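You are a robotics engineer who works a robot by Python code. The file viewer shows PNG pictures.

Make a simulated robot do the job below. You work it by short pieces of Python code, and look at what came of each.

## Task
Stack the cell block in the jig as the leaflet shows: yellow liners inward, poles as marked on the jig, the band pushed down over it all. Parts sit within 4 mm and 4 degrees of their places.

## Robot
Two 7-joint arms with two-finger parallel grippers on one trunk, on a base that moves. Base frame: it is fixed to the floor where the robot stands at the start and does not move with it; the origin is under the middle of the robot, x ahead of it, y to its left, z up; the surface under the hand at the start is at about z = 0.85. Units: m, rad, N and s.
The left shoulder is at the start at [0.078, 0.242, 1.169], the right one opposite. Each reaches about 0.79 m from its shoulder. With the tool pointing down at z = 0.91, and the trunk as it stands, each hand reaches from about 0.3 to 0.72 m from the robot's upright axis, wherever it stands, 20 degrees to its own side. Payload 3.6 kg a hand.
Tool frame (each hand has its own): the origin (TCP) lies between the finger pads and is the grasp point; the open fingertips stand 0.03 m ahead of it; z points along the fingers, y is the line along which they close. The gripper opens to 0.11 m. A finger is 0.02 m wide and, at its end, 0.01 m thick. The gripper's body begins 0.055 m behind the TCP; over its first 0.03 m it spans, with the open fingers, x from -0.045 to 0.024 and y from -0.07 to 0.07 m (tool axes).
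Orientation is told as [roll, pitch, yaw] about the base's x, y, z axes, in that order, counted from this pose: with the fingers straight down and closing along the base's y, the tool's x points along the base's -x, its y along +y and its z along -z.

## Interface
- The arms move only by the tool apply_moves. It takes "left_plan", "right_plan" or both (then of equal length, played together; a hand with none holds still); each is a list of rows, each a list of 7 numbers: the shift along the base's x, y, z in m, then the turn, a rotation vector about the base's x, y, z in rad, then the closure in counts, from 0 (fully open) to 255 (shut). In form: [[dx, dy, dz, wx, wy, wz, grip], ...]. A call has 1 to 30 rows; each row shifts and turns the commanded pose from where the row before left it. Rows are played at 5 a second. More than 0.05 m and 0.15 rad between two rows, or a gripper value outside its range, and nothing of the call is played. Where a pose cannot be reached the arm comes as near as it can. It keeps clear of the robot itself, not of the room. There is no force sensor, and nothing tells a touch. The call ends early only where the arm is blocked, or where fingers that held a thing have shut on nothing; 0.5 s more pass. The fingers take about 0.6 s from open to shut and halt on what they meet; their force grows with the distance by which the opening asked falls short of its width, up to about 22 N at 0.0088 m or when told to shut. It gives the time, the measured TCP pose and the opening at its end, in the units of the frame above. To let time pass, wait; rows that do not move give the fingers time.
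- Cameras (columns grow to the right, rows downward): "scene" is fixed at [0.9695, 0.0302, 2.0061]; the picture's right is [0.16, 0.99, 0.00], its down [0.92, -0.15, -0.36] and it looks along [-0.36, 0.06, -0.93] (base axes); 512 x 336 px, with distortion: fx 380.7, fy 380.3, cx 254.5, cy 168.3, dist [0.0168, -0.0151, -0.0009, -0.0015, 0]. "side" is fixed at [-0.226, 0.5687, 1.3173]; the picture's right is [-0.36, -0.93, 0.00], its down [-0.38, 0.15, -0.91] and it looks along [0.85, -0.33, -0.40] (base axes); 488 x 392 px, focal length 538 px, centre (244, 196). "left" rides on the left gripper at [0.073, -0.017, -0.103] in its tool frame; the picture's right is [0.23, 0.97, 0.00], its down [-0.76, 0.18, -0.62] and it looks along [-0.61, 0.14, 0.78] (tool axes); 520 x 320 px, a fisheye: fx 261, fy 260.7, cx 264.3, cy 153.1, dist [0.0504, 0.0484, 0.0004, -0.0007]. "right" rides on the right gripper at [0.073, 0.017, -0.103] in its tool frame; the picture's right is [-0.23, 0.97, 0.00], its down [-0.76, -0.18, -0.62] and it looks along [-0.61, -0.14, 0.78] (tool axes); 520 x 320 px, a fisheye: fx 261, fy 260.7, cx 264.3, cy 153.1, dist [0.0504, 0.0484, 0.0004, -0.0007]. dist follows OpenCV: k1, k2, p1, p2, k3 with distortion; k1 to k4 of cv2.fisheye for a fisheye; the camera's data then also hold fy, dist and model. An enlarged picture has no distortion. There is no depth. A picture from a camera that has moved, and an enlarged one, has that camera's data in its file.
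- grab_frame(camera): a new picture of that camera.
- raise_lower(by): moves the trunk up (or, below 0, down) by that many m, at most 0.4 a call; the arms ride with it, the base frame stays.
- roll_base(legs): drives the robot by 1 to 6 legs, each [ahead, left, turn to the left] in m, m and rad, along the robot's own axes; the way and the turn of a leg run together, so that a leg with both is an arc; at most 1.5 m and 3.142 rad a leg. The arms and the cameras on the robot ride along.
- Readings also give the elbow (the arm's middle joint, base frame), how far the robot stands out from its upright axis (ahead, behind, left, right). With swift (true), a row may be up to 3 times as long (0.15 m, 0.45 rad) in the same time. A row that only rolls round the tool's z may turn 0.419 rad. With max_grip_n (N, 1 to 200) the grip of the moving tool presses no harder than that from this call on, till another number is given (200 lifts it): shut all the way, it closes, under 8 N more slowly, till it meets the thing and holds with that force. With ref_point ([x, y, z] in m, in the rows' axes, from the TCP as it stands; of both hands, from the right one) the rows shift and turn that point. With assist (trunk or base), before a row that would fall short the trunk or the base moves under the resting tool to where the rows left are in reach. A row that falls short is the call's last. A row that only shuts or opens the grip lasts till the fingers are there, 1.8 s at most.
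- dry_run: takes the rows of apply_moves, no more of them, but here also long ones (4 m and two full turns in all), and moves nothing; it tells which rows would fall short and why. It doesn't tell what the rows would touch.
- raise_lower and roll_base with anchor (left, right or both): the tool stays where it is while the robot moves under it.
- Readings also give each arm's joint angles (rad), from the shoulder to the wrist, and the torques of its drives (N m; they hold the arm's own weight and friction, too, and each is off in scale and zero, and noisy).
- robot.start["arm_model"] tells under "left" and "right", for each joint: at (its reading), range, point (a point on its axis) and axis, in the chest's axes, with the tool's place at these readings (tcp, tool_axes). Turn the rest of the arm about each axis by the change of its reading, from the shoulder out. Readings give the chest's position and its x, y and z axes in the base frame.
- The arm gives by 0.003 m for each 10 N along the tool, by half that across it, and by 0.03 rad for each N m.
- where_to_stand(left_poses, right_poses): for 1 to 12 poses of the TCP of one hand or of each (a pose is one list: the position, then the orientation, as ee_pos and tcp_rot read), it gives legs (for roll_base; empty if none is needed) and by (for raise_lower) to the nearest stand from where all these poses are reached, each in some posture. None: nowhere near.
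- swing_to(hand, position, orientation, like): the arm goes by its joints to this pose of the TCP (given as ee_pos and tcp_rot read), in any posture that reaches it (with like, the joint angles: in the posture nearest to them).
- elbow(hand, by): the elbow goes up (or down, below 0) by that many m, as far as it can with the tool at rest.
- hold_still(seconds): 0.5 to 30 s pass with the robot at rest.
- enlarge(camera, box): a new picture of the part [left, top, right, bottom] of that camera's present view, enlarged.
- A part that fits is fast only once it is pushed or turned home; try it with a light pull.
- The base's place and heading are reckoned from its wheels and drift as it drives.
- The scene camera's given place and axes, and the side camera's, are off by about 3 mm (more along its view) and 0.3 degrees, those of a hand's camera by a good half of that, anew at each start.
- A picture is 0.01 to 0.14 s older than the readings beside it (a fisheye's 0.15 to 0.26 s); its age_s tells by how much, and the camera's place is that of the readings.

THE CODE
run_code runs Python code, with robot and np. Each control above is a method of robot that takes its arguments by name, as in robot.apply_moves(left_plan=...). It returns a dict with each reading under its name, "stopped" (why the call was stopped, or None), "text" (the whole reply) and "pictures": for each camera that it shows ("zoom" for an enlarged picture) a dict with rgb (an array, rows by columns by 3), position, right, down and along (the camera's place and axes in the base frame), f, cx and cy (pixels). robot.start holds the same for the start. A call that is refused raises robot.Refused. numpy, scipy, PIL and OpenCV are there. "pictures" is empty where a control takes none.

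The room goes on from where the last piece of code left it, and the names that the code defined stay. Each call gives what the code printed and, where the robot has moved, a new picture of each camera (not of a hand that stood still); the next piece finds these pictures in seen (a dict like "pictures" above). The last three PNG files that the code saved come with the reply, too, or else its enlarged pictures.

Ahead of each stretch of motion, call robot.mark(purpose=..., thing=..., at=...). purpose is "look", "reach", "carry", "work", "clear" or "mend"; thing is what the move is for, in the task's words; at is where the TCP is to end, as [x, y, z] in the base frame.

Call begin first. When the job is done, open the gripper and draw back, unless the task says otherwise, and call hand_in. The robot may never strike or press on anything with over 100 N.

Request:
begin()

```text
The code runs in /workdir/runs/start0.
time: 0.0
left_ee_pos: [0.3078, 0.3598, 1.1638]
left_tcp_rot: [0.001, -0.003, 0.0]
left_opening: 0.1101
left_joint angles: [0.469, 2.175, 0.079, 2.229, 2.861, -1.845, 1.154]
left_joint torques: [4.19, 8.74, 4.38, -4.01, -0.03, -0.04, -0.03]
left_elbow: [0.0484, 0.4964, 1.3446]
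right_ee_pos: [0.3425, 0.0616, 1.1504]
right_tcp_rot: [0.001, 0.001, 0.0]
right_opening: 0.11
right_joint angles: [2.243, 0.045, -1.503, 1.709, -1.679, 1.929, -2.08]
right_joint torques: [16.62, 4.27, 4.02, -4.16, 0.01, -0.11, -0.08]
right_elbow: [0.3506, -0.2272, 1.3247]
trunk travel left (down, up): [-0.285, 0.478]
robot x, y, heading: [0.0039, -0.0032, 0.002]
stands out: [0.424, 0.272, 0.577, 0.301]
chest position: [0.0588, 0.0005, 1.1723]
chest axes: [[0.9869, 0.0, -0.1615], [0.0, 1.0, -0.0002], [0.1615, 0.0002, 0.9869]]
at 0 s; pictures: scene, right, left, side
```

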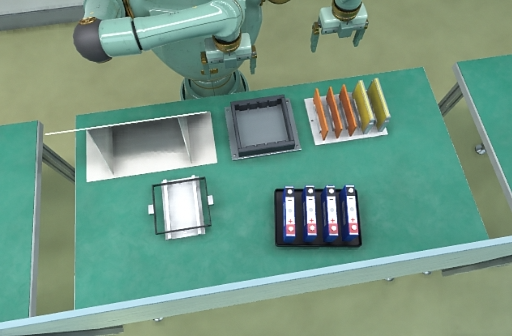

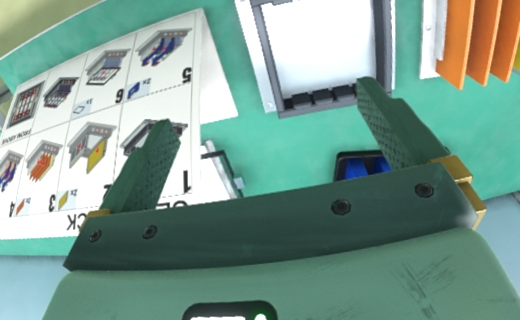

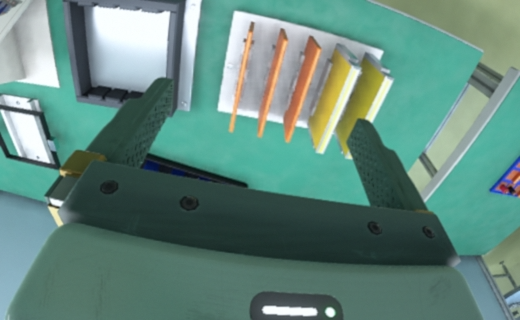

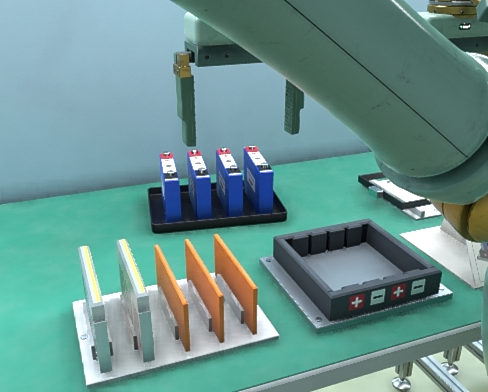

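```python
from PIL import Image
import cv2
def sv(r,name,key='zoom'):
    Image.fromarray(r['pictures'][key]['rgb']).save(name)
print(robot.start.keys())
print(robot.start['arm_model'])
r=robot.enlarge(camera='right',box=[0,0,240,240]); sv(r,'a.png'); print(r['text']); print({k:v for k,v in r['pictures']['zoom'].items() if k!='rgb'}, r['pictures']['zoom']['rgb'].shape)
r=robot.enlarge(camera='scene',box=[210,70,400,170]); sv(r,'b.png')
r=robot.enlarge(camera='side',box=[240,200,470,350]); sv(r,'c.png')
```

```text
dict_keys(['stopped', 'text', 'time', 'left_ee_pos', 'left_tcp_rot', 'left_opening', 'left_joint angles', 'left_joint torques', 'left_elbow', 'right_ee_pos', 'right_tcp_rot', 'right_opening', 'right_joint angles', 'right_joint torques', 'right_elbow', 'trunk travel left (down, up)', 'robot x, y, heading', 'stands out', 'chest position', 'chest axes', 'pictures', 'arm_model'])
{'left': {'at': [0.46932, 2.17433, 0.07906, 2.22948, 2.8599, -1.84551, 1.15419], 'range': [[-1.15192, 2.96706], [-0.40143, 2.56563], [-2.56563, 2.56563], [0.03491, 2.51327], [-2.86234, 2.86234], [-2.86234, 2.86234], [-3.00197, 3.00197]], 'point': [[0.0195, 0.1734, 0.0002], [0.0195, 0.2415, 0.0002], [-0.0046, 0.3185, 0.0476], [-0.0356, 0.497, 0.1731], [0.0509, 0.4655, 0.2024], [0.2148, 0.3599, 0.2205], [0.224, 0.3599, 0.1663]], 'axis': [[0.0, -1.0, -0.0002], [0.8917, -0.0001, 0.4526], [0.2569, -0.8232, -0.5063], [0.4418, 0.566, -0.696], [-0.837, 0.5393, -0.0927], [-0.8639, -0.3511, 0.3612], [-0.1661, -0.0015, 0.9861]], 'slides': [False, False, False, False, False, False, False], 'tcp': [0.2464, 0.3601, 0.0332], 'tool_axes': [[-0.9861, 0.0001, -0.1661], [-0.0002, 1.0, 0.0015], [0.1661, 0.0015, -0.9861]]}, 'right': {'at': [2.24188, 0.04468, -1.50308, 1.70885, -1.67848, 1.92894, -2.08131], 'range':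 [[-1.15192, 2.96706], [-0.40143, 2.56563], [-2.56563, 2.56563], [0.03491, 2.51327], [-2.86234, 2.86234], [-2.86234, 2.86234], [-3.00197, 3.00197]], 'point': [[0.0195, -0.1739, 0.0002], [0.0195, -0.2419, 0.0002], [0.0927, -0.2461, 0.0583], [0.2633, -0.2268, 0.1964], [0.2752, -0.1326, 0.2142], [0.2527, 0.062, 0.2131], [0.2616, 0.062, 0.1589]], 'axis': [[0.0, -1.0, -0.0002], [0.6222, 0.0002, -0.7829], [0.7821, -0.0447, 0.6216], [-0.6231, -0.0678, 0.7792], [-0.1149, 0.9934, -0.0054], [-0.6655, 0.4232, -0.6148], [0.1606, 0.0004, -0.987]], 'slides': [False, False, False, False, False, False, False], 'tcp': [0.2833, 0.062, 0.0256], 'tool_axes': [[-0.987, -0.0001, -0.1606], [-0.0002, 1.0, 0.0003], [0.1606, 0.0004, -0.987]]}}
1.41 times; it has an f, cx and cy of its own
{'position': array([0.2704, 0.0806, 1.2553]), 'right': array([ 2.270e-01,  9.739e-01, -4.000e-04]), 'down': array([ 0.7633, -0.1777,  0.6211]), 'along': array([ 0.6048, -0.1412, -0.7837]), 'f': 367.0, 'cx': 554.2, 'cy': 335.7, 'age_s': 0.214} (520, 520, 3)
at 0 s; pictures: a.png, b.png, c.png
```

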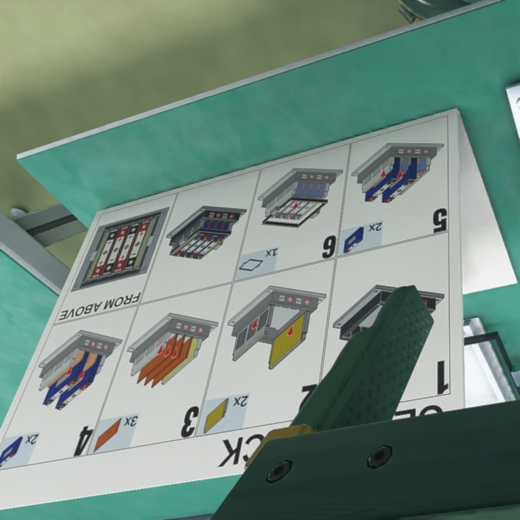

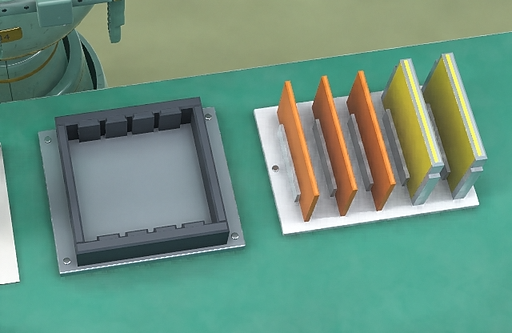

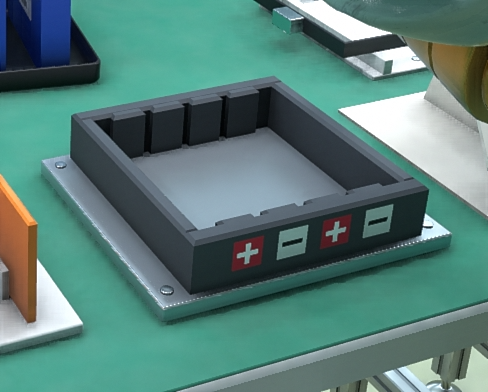

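```python
def zoom(cam,box,name=None,rot=False,scale=1):
    r=robot.enlarge(camera=cam,box=box); p=r['pictures']['zoom']
    im=Image.fromarray(p['rgb'])
    if rot: im=im.rotate(180)
    if scale!=1: im=im.resize((int(im.width*scale),int(im.height*scale)),Image.LANCZOS)
    if name: im.save(name)
    return p
p=zoom('right',[100,90,210,200],'a.png',True,1.6)
p=zoom('right',[0,110,110,220],'b.png',True,1.6)
p=zoom('right',[0,30,130,160],'c.png',True,1.6)
```

```text
at 0 s; pictures: a.png, b.png, c.png
```

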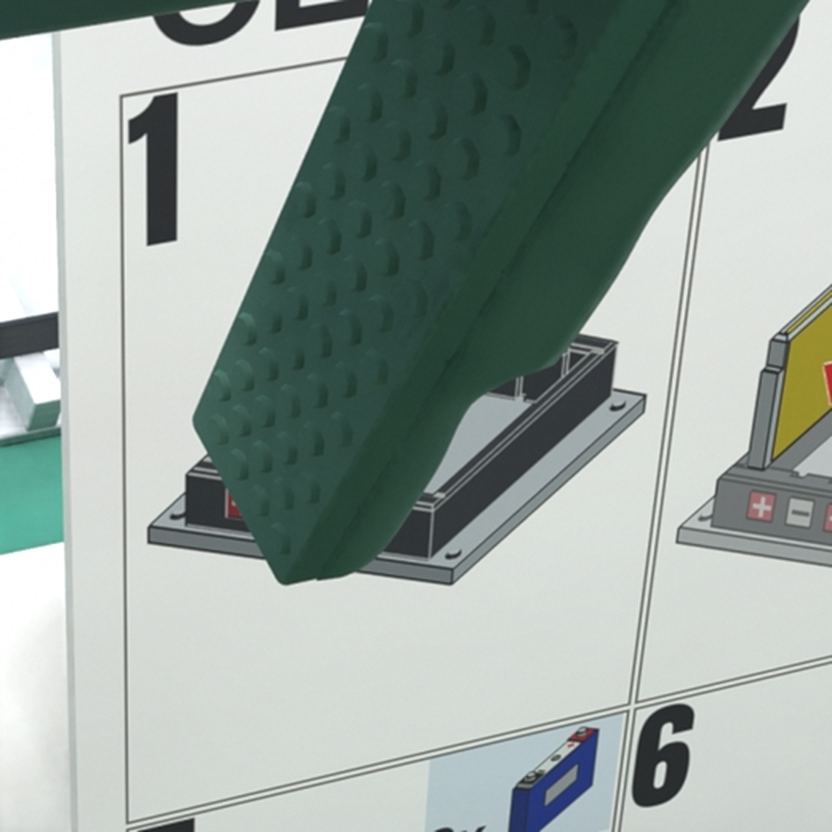

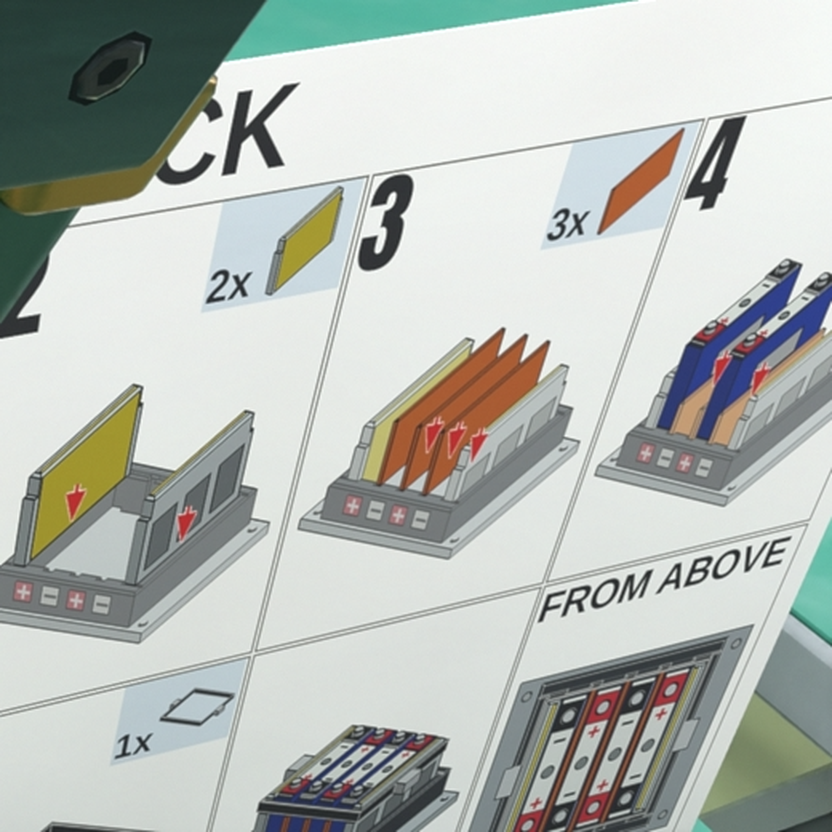

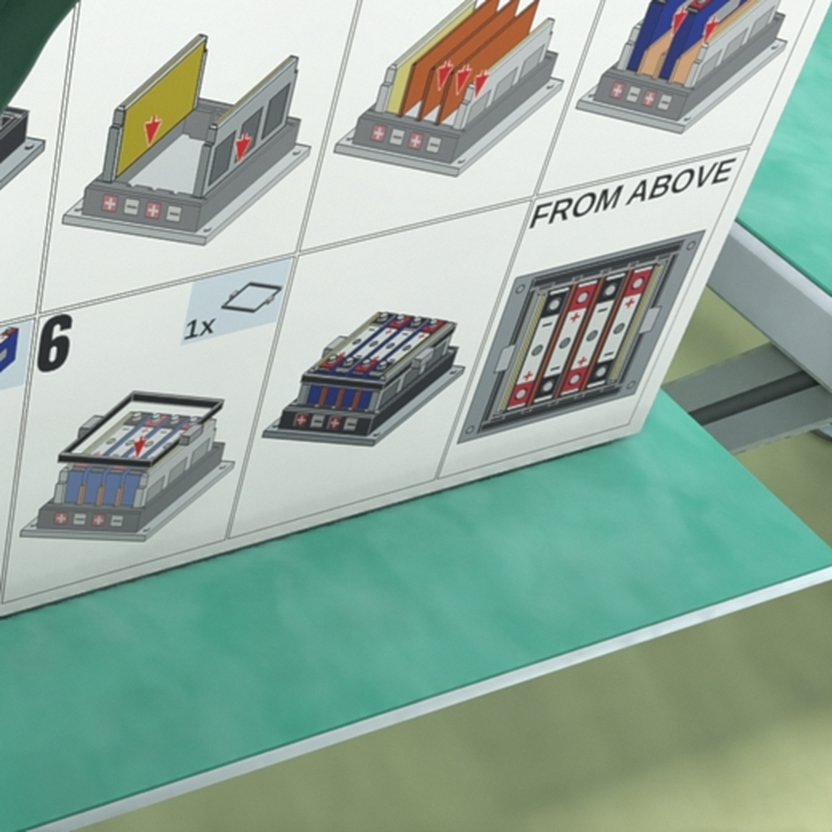

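```python
p=zoom('right',[125,15,205,95],'a.png',True,1.6)
p=zoom('right',[65,40,140,115],'b.png',True,1.6)
p=zoom('right',[0,65,85,150],'c.png',True,1.8)
```

```text
at 0 s; pictures: a.png, b.png, c.png
```

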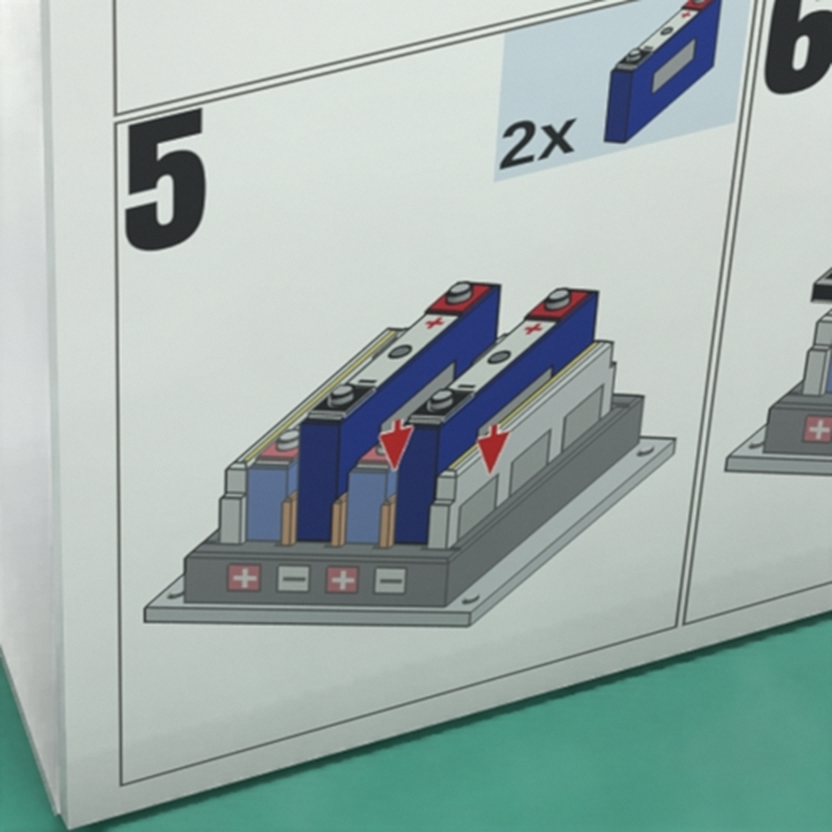

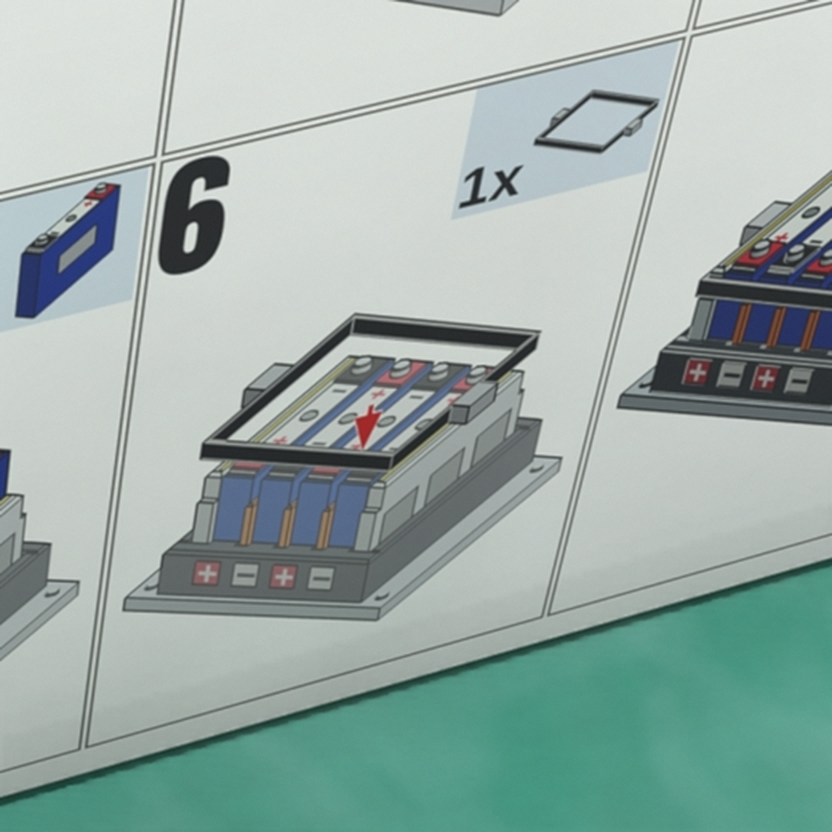

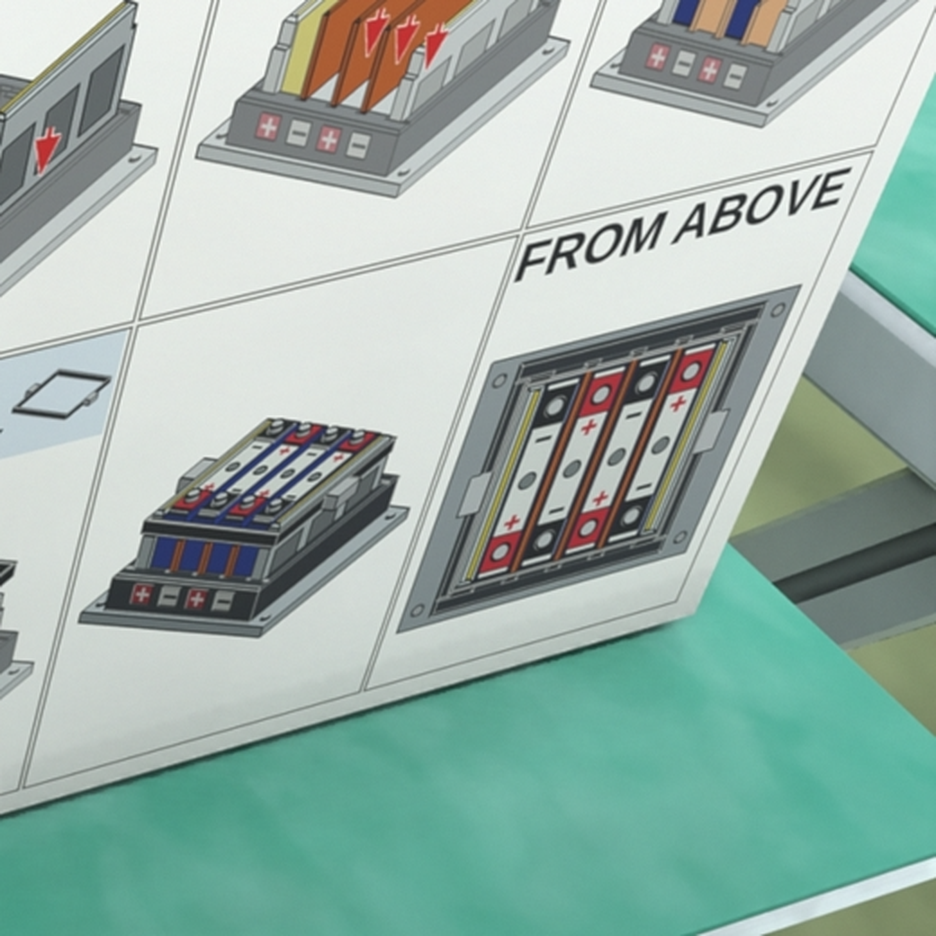

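```python
p=zoom('scene',[265,175,375,255],'a.png',False,2)
p=zoom('scene',[135,165,235,245],'b.png',False,2)
p=zoom('side',[60,220,290,392],'c.png',False,2)
```

```text
at 0 s; pictures: a.png, b.png, c.png
```

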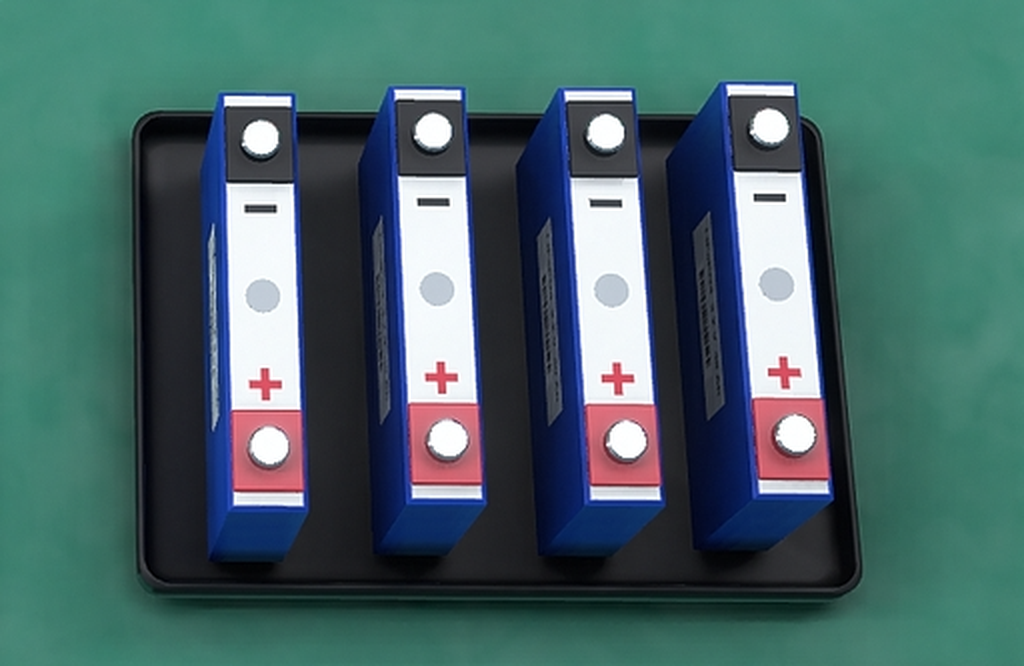

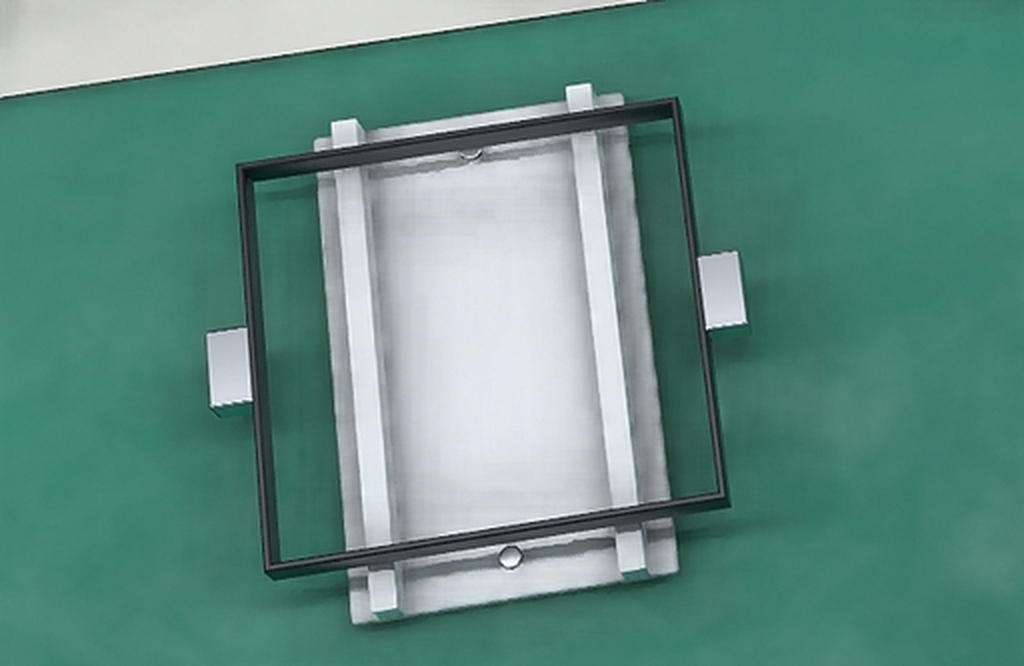

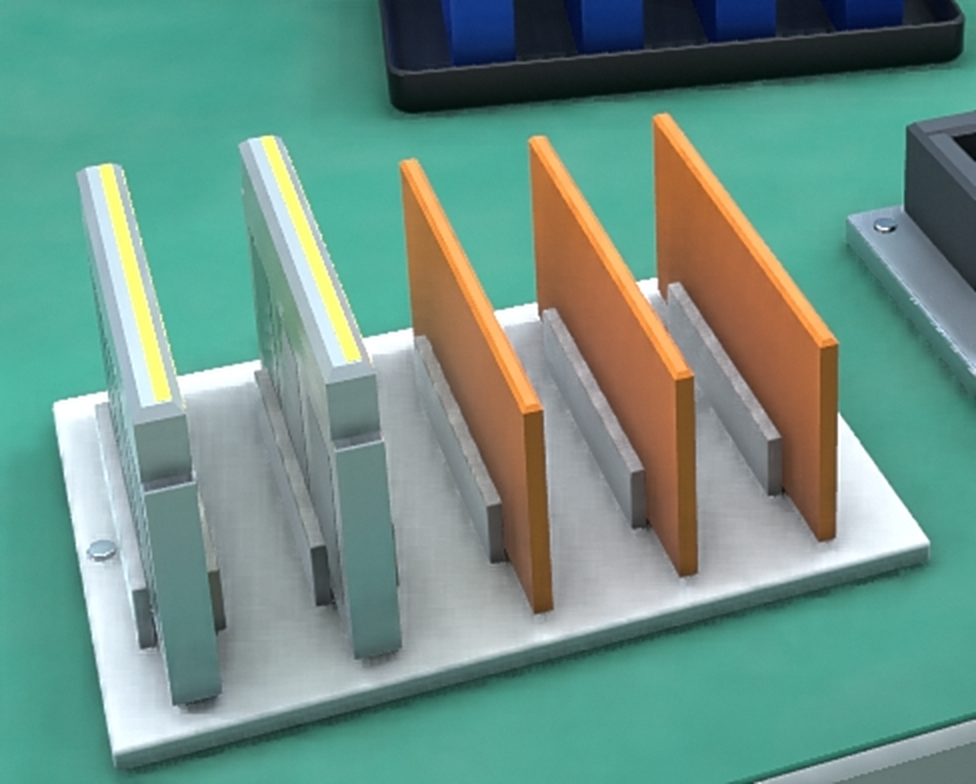

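```python
def ray(p,u,v):
    d=np.array(p['right'])*(u-p['cx'])/p['f']+np.array(p['down'])*(v-p['cy'])/p.get('fy',p['f'])+np.array(p['along'])
    return np.array(p['position']),d/np.linalg.norm(d)
def onz(p,u,v,z):
    o,d=ray(p,u,v); return o+d*(z-o[2])/d[2]
def proj(p,X):
    X=np.atleast_2d(X)-np.array(p['position'])
    z=X@np.array(p['along'])
    return np.stack([X@np.array(p['right'])/z*p['f']+p['cx'],X@np.array(p['down'])/z*p.get('fy',p['f'])+p['cy']],1)
def tri(obs):
    A=np.zeros((3,3));b=np.zeros(3)
    for p,u,v in obs:
        o,d=ray(p,u,v);M=np.eye(3)-np.outer(d,d);A+=M;b+=M@o
    X=np.linalg.solve(A,b)
    res=[np.linalg.norm(np.cross(X-ray(p,u,v)[0],ray(p,u,v)[1])) for p,u,v in obs]
    return X,np.array(res)
def Z(cam,box,name=None,scale=2):
    r=robot.enlarge(camera=cam,box=box); p=dict(r['pictures']['zoom'])
    im=Image.fromarray(p['rgb']); im=im.resize((im.width*scale,im.height*scale),Image.LANCZOS)
    p['rgb']=np.array(im); p['f']*=scale; p['cx']=(p['cx']+0.5)*scale-0.5; p['cy']=(p['cy']+0.5)*scale-0.5
    p['cam']=cam
    if name: im.save(name)
    return p
np.set_printoptions(precision=4,suppress=True,linewidth=150)
for k,v in robot.start['pictures'].items(): print(k,{a:b for a,b in v.items() if a!='rgb'})
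Js=Z('scene',[220,85,306,171],'a.png')
Jd=Z('side',[255,205,460,340],'b.png')
Jr=Z('right',[230,0,410,130],'c.png')
for p in (Js,Jd,Jr): print({a:b for a,b in p.items() if a!='rgb'})
```

```text
scene {'position': array([0.9695, 0.0302, 2.0061]), 'right': array([0.1574, 0.9875, 0.    ]), 'down': array([ 0.9207, -0.1468, -0.3615]), 'along': array([-0.357 ,  0.0569, -0.9324]), 'f': 380.7, 'cx': 254.5, 'cy': 168.3, 'fy': 380.3, 'dist': array([ 0.0168, -0.0151, -0.0009, -0.0015,  0.    ]), 'model': 'radial', 'age_s': 0.102}
right {'position': array([0.2704, 0.0806, 1.2553]), 'right': array([ 0.227 ,  0.9739, -0.0004]), 'down': array([ 0.7633, -0.1777,  0.6211]), 'along': array([ 0.6048, -0.1412, -0.7837]), 'f': 261.0, 'cx': 264.3, 'cy': 153.1, 'fy': 260.7, 'dist': array([ 0.0504,  0.0484,  0.0004, -0.0007]), 'model': 'fisheye', 'age_s': 0.214}
left {'position': array([0.2335, 0.3435, 1.2671]), 'right': array([-0.2284,  0.9736,  0.0002]), 'down': array([0.7593, 0.178 , 0.626 ]), 'along': array([ 0.6094,  0.143 , -0.7799]), 'f': 261.0, 'cx': 264.3, 'cy': 153.1, 'fy': 260.7, 'dist': array([ 0.0504,  0.0484,  0.0004, -0.0007]), 'model': 'fisheye', 'age_s': 0.18}
side {'position': array([-0.226 ,  0.5687,  1.3173]), 'right': array([-0.362 , -0.9322,  0.    ]), 'down': array([-0.3775,  0.1466, -0.9144]), 'along': array([ 0.8523, -0.331 , -0.4049]), 'f': 538.5, 'cx': 244.0, 'cy': 196.0, 'age_s': 0.096}
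{'position': array([0.9695, 0.0302, 2.0061]), 'right': array([0.1574, 0.9875, 0.    ]), 'down': array([ 0.9207, -0.1468, -0.3615]), 'along': array([-0.357 ,  0.0569, -0.9324]), 'f': 2948.8, 'cx': 446.3, 'cy': 645.3, 'age_s': 0.102, 'cam': 'scene'}
{'position': array([-0.226 ,  0.5687,  1.3173]), 'right': array([-0.362 , -0.9322,  0.    ]), 'down': array([-0.3775,  0.1466, -0.9144]), 'along': array([ 0.8523, -0.331 , -0.4049]), 'f': 2563.8, 'cx': -51.9, 'cy': 28.3, 'age_s': 0.096, 'cam': 'side'}
{'position': array([0.2704, 0.0806, 1.2553]), 'right': array([ 0.227 ,  0.9739, -0.0004]), 'down': array([ 0.7633, -0.1777,  0.6211]), 'along': array([ 0.6048, -0.1412, -0.7837]), 'f': 1270.6, 'cx': 185.1, 'cy': 1026.5, 'age_s': 0.214, 'cam': 'right'}
at 0 s; pictures: a.png, b.png, c.png
```

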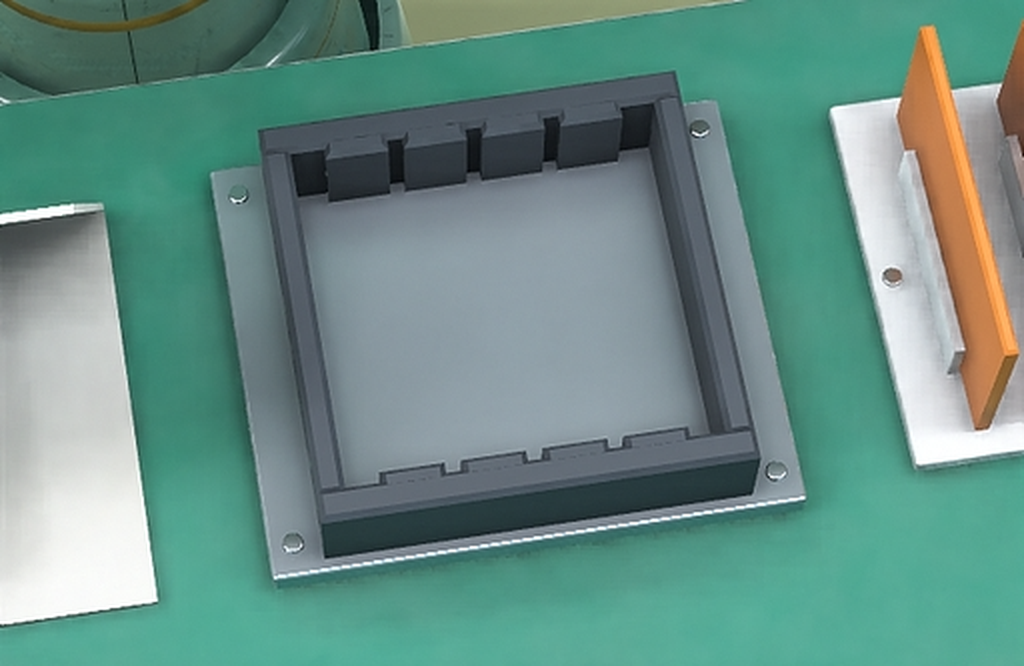

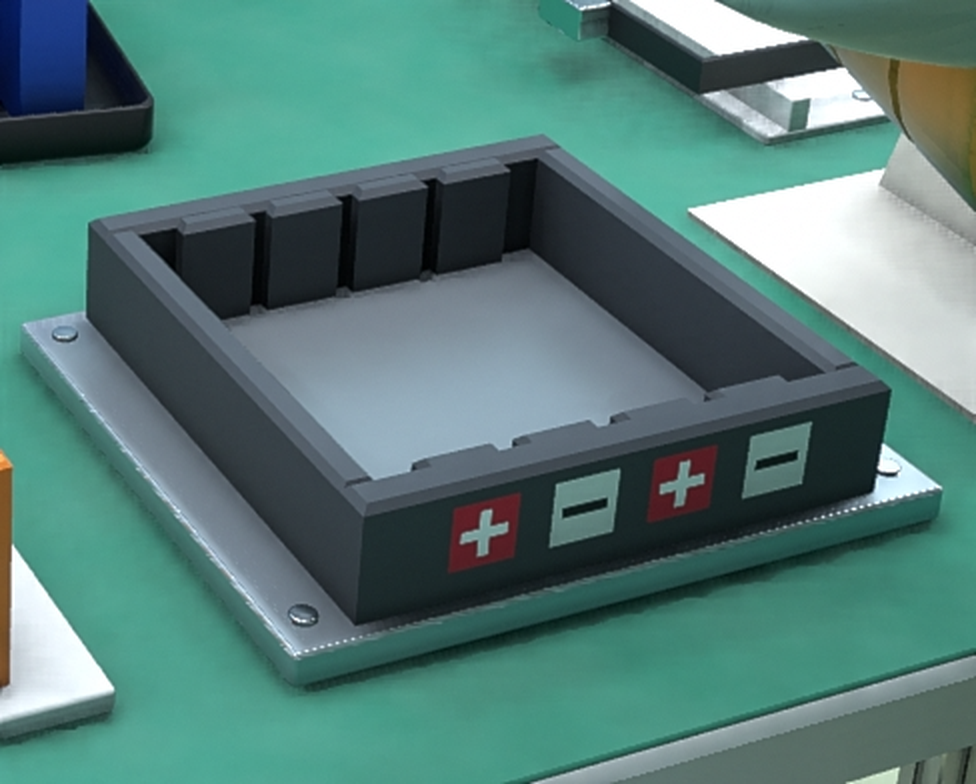

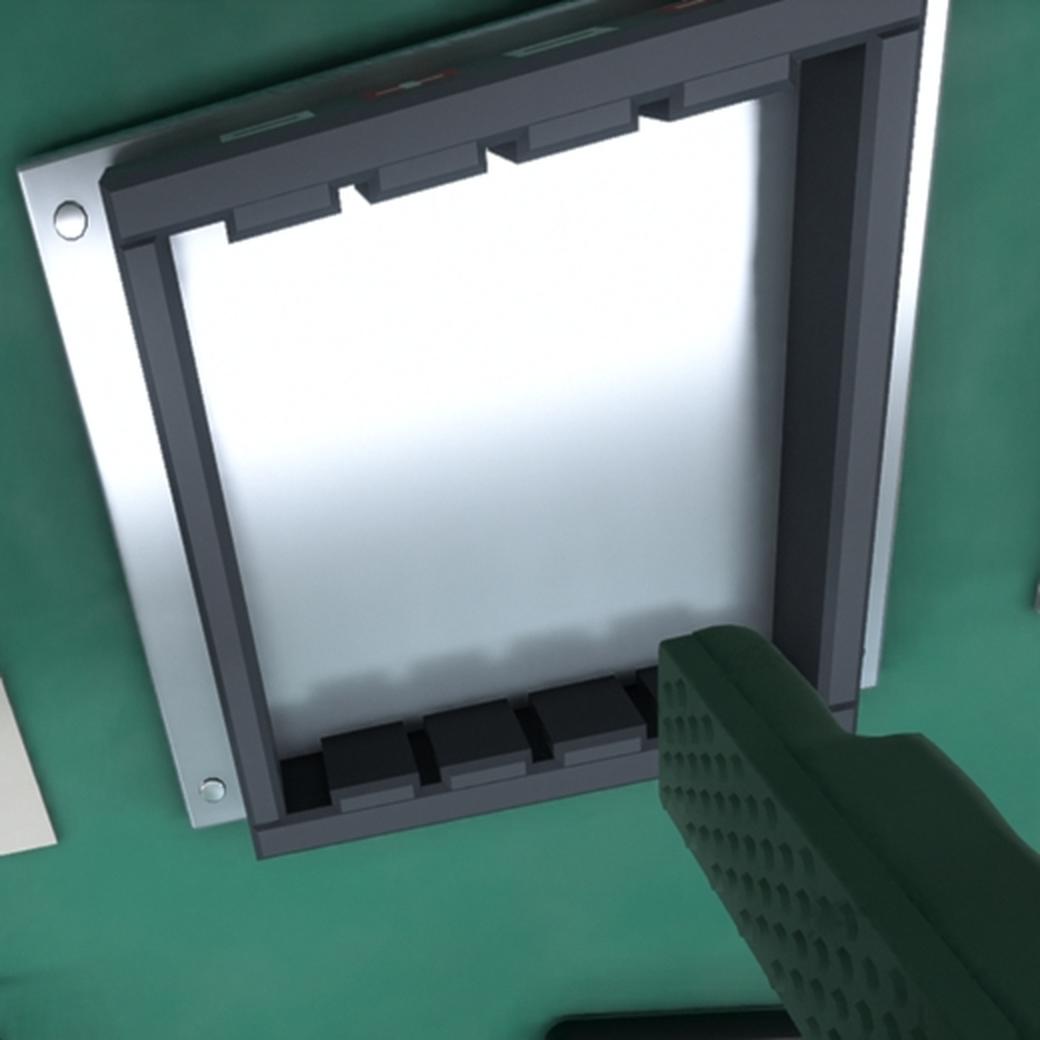

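```python
Jl=Z('left',[55,0,215,125],'a.png')
Rl=Z('left',[210,0,400,170],'b.png')
Rs=Z('scene',[298,72,398,152],'c.png')
for p in (Jl,Rl,Rs): print({a:b for a,b in p.items() if a!='rgb'},p['rgb'].shape)
```

```text
{'position': array([0.2335, 0.3435, 1.2671]), 'right': array([-0.2284,  0.9736,  0.0002]), 'down': array([0.7593, 0.178 , 0.626 ]), 'along': array([ 0.6094,  0.143 , -0.7799]), 'f': 1190.6, 'cx': 1267.9, 'cy': 1049.1, 'age_s': 0.18, 'cam': 'left'} (1040, 1040, 3)
{'position': array([0.2335, 0.3435, 1.2671]), 'right': array([-0.2284,  0.9736,  0.0002]), 'down': array([0.7593, 0.178 , 0.626 ]), 'along': array([ 0.6094,  0.143 , -0.7799]), 'f': 1221.0, 'cx': 283.9, 'cy': 904.3, 'age_s': 0.18, 'cam': 'left'} (1040, 1040, 3)
{'position': array([0.9695, 0.0302, 2.0061]), 'right': array([0.1574, 0.9875, 0.    ]), 'down': array([ 0.9207, -0.1468, -0.3615]), 'along': array([-0.357 ,  0.0569, -0.9324]), 'f': 3166.4, 'cx': -264.9, 'cy': 801.1, 'age_s': 0.102, 'cam': 'scene'} (666, 1024, 3)
at 0 s; pictures: a.png, b.png, c.png
```

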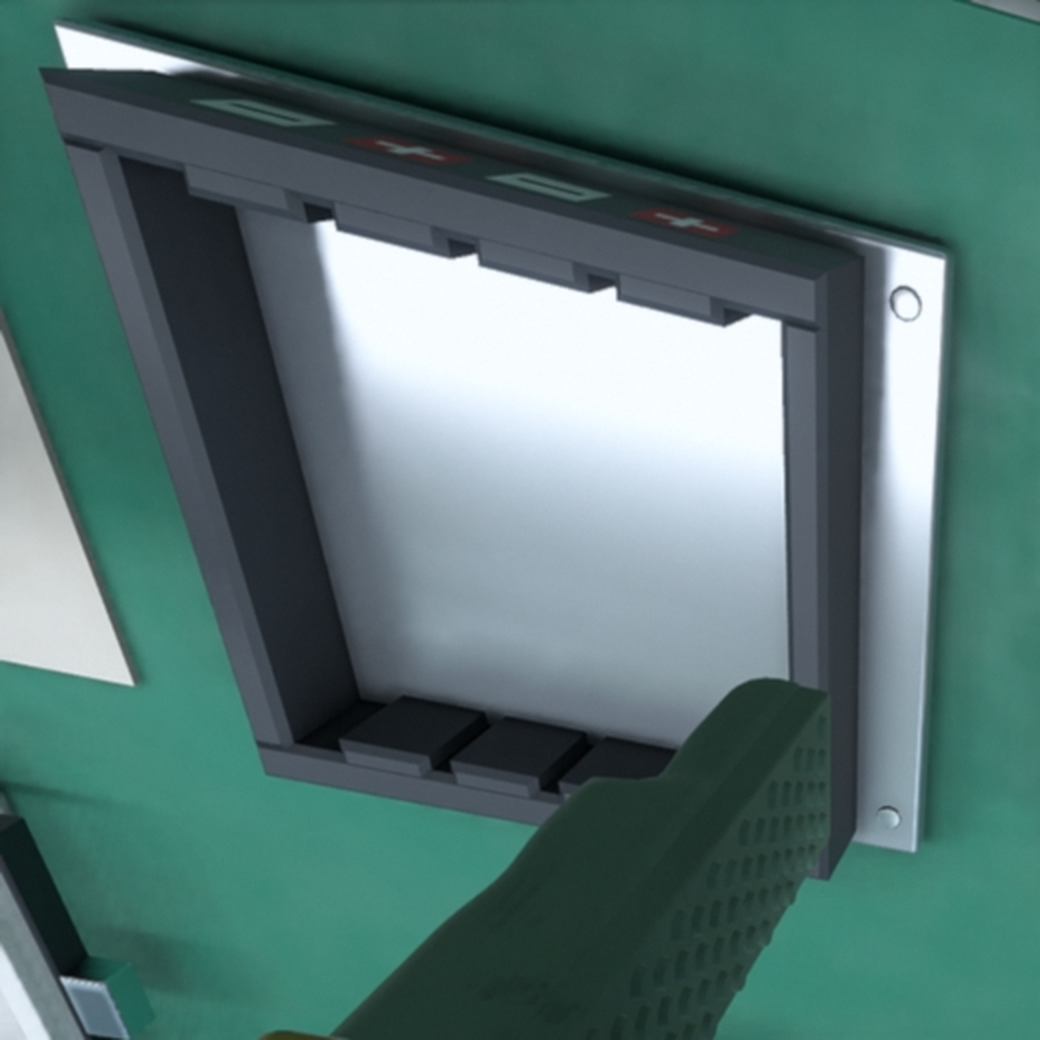

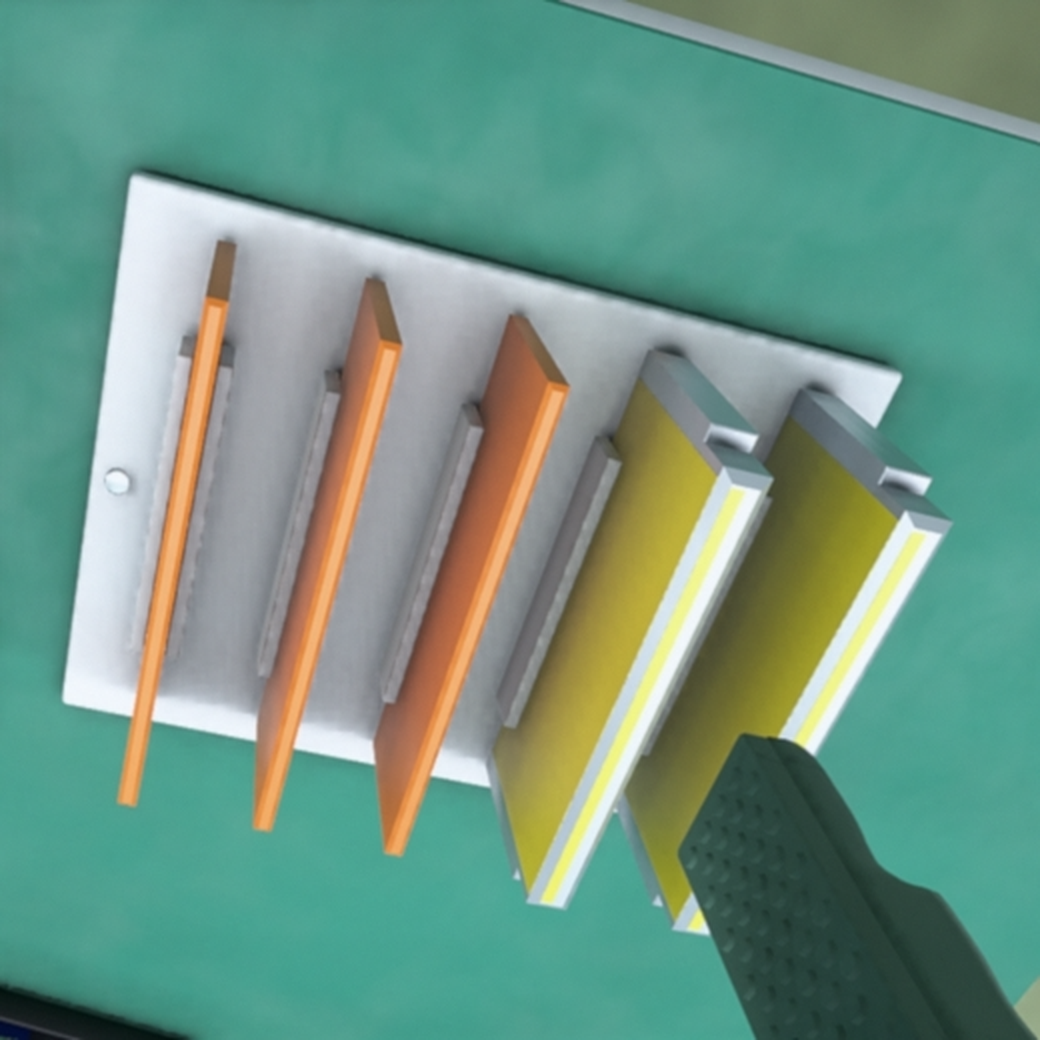

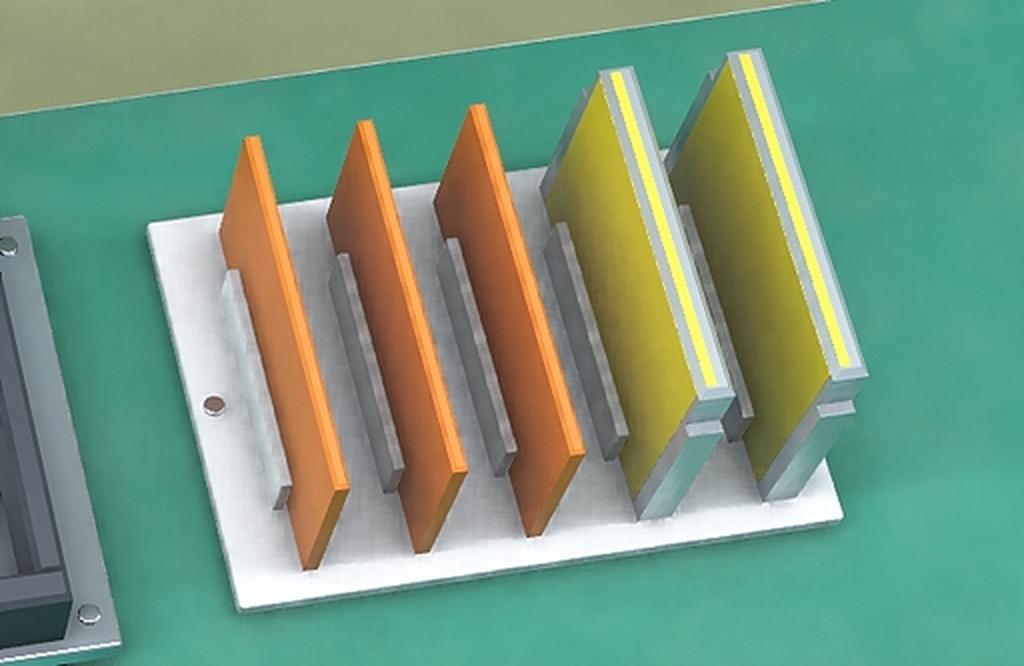

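```python
Rd=Z('side',[60,220,290,392])
Cs=Z('scene',[265,175,375,255])
Bs=Z('scene',[135,165,235,245])
Cd=Z('side',[140,130,300,245],'a.png')
Bd=Z('side',[350,155,460,235],'b.png')
Bl=Z('left',[0,85,90,180],'c.png')
```

```text
at 0 s; pictures: a.png, b.png, c.png
```

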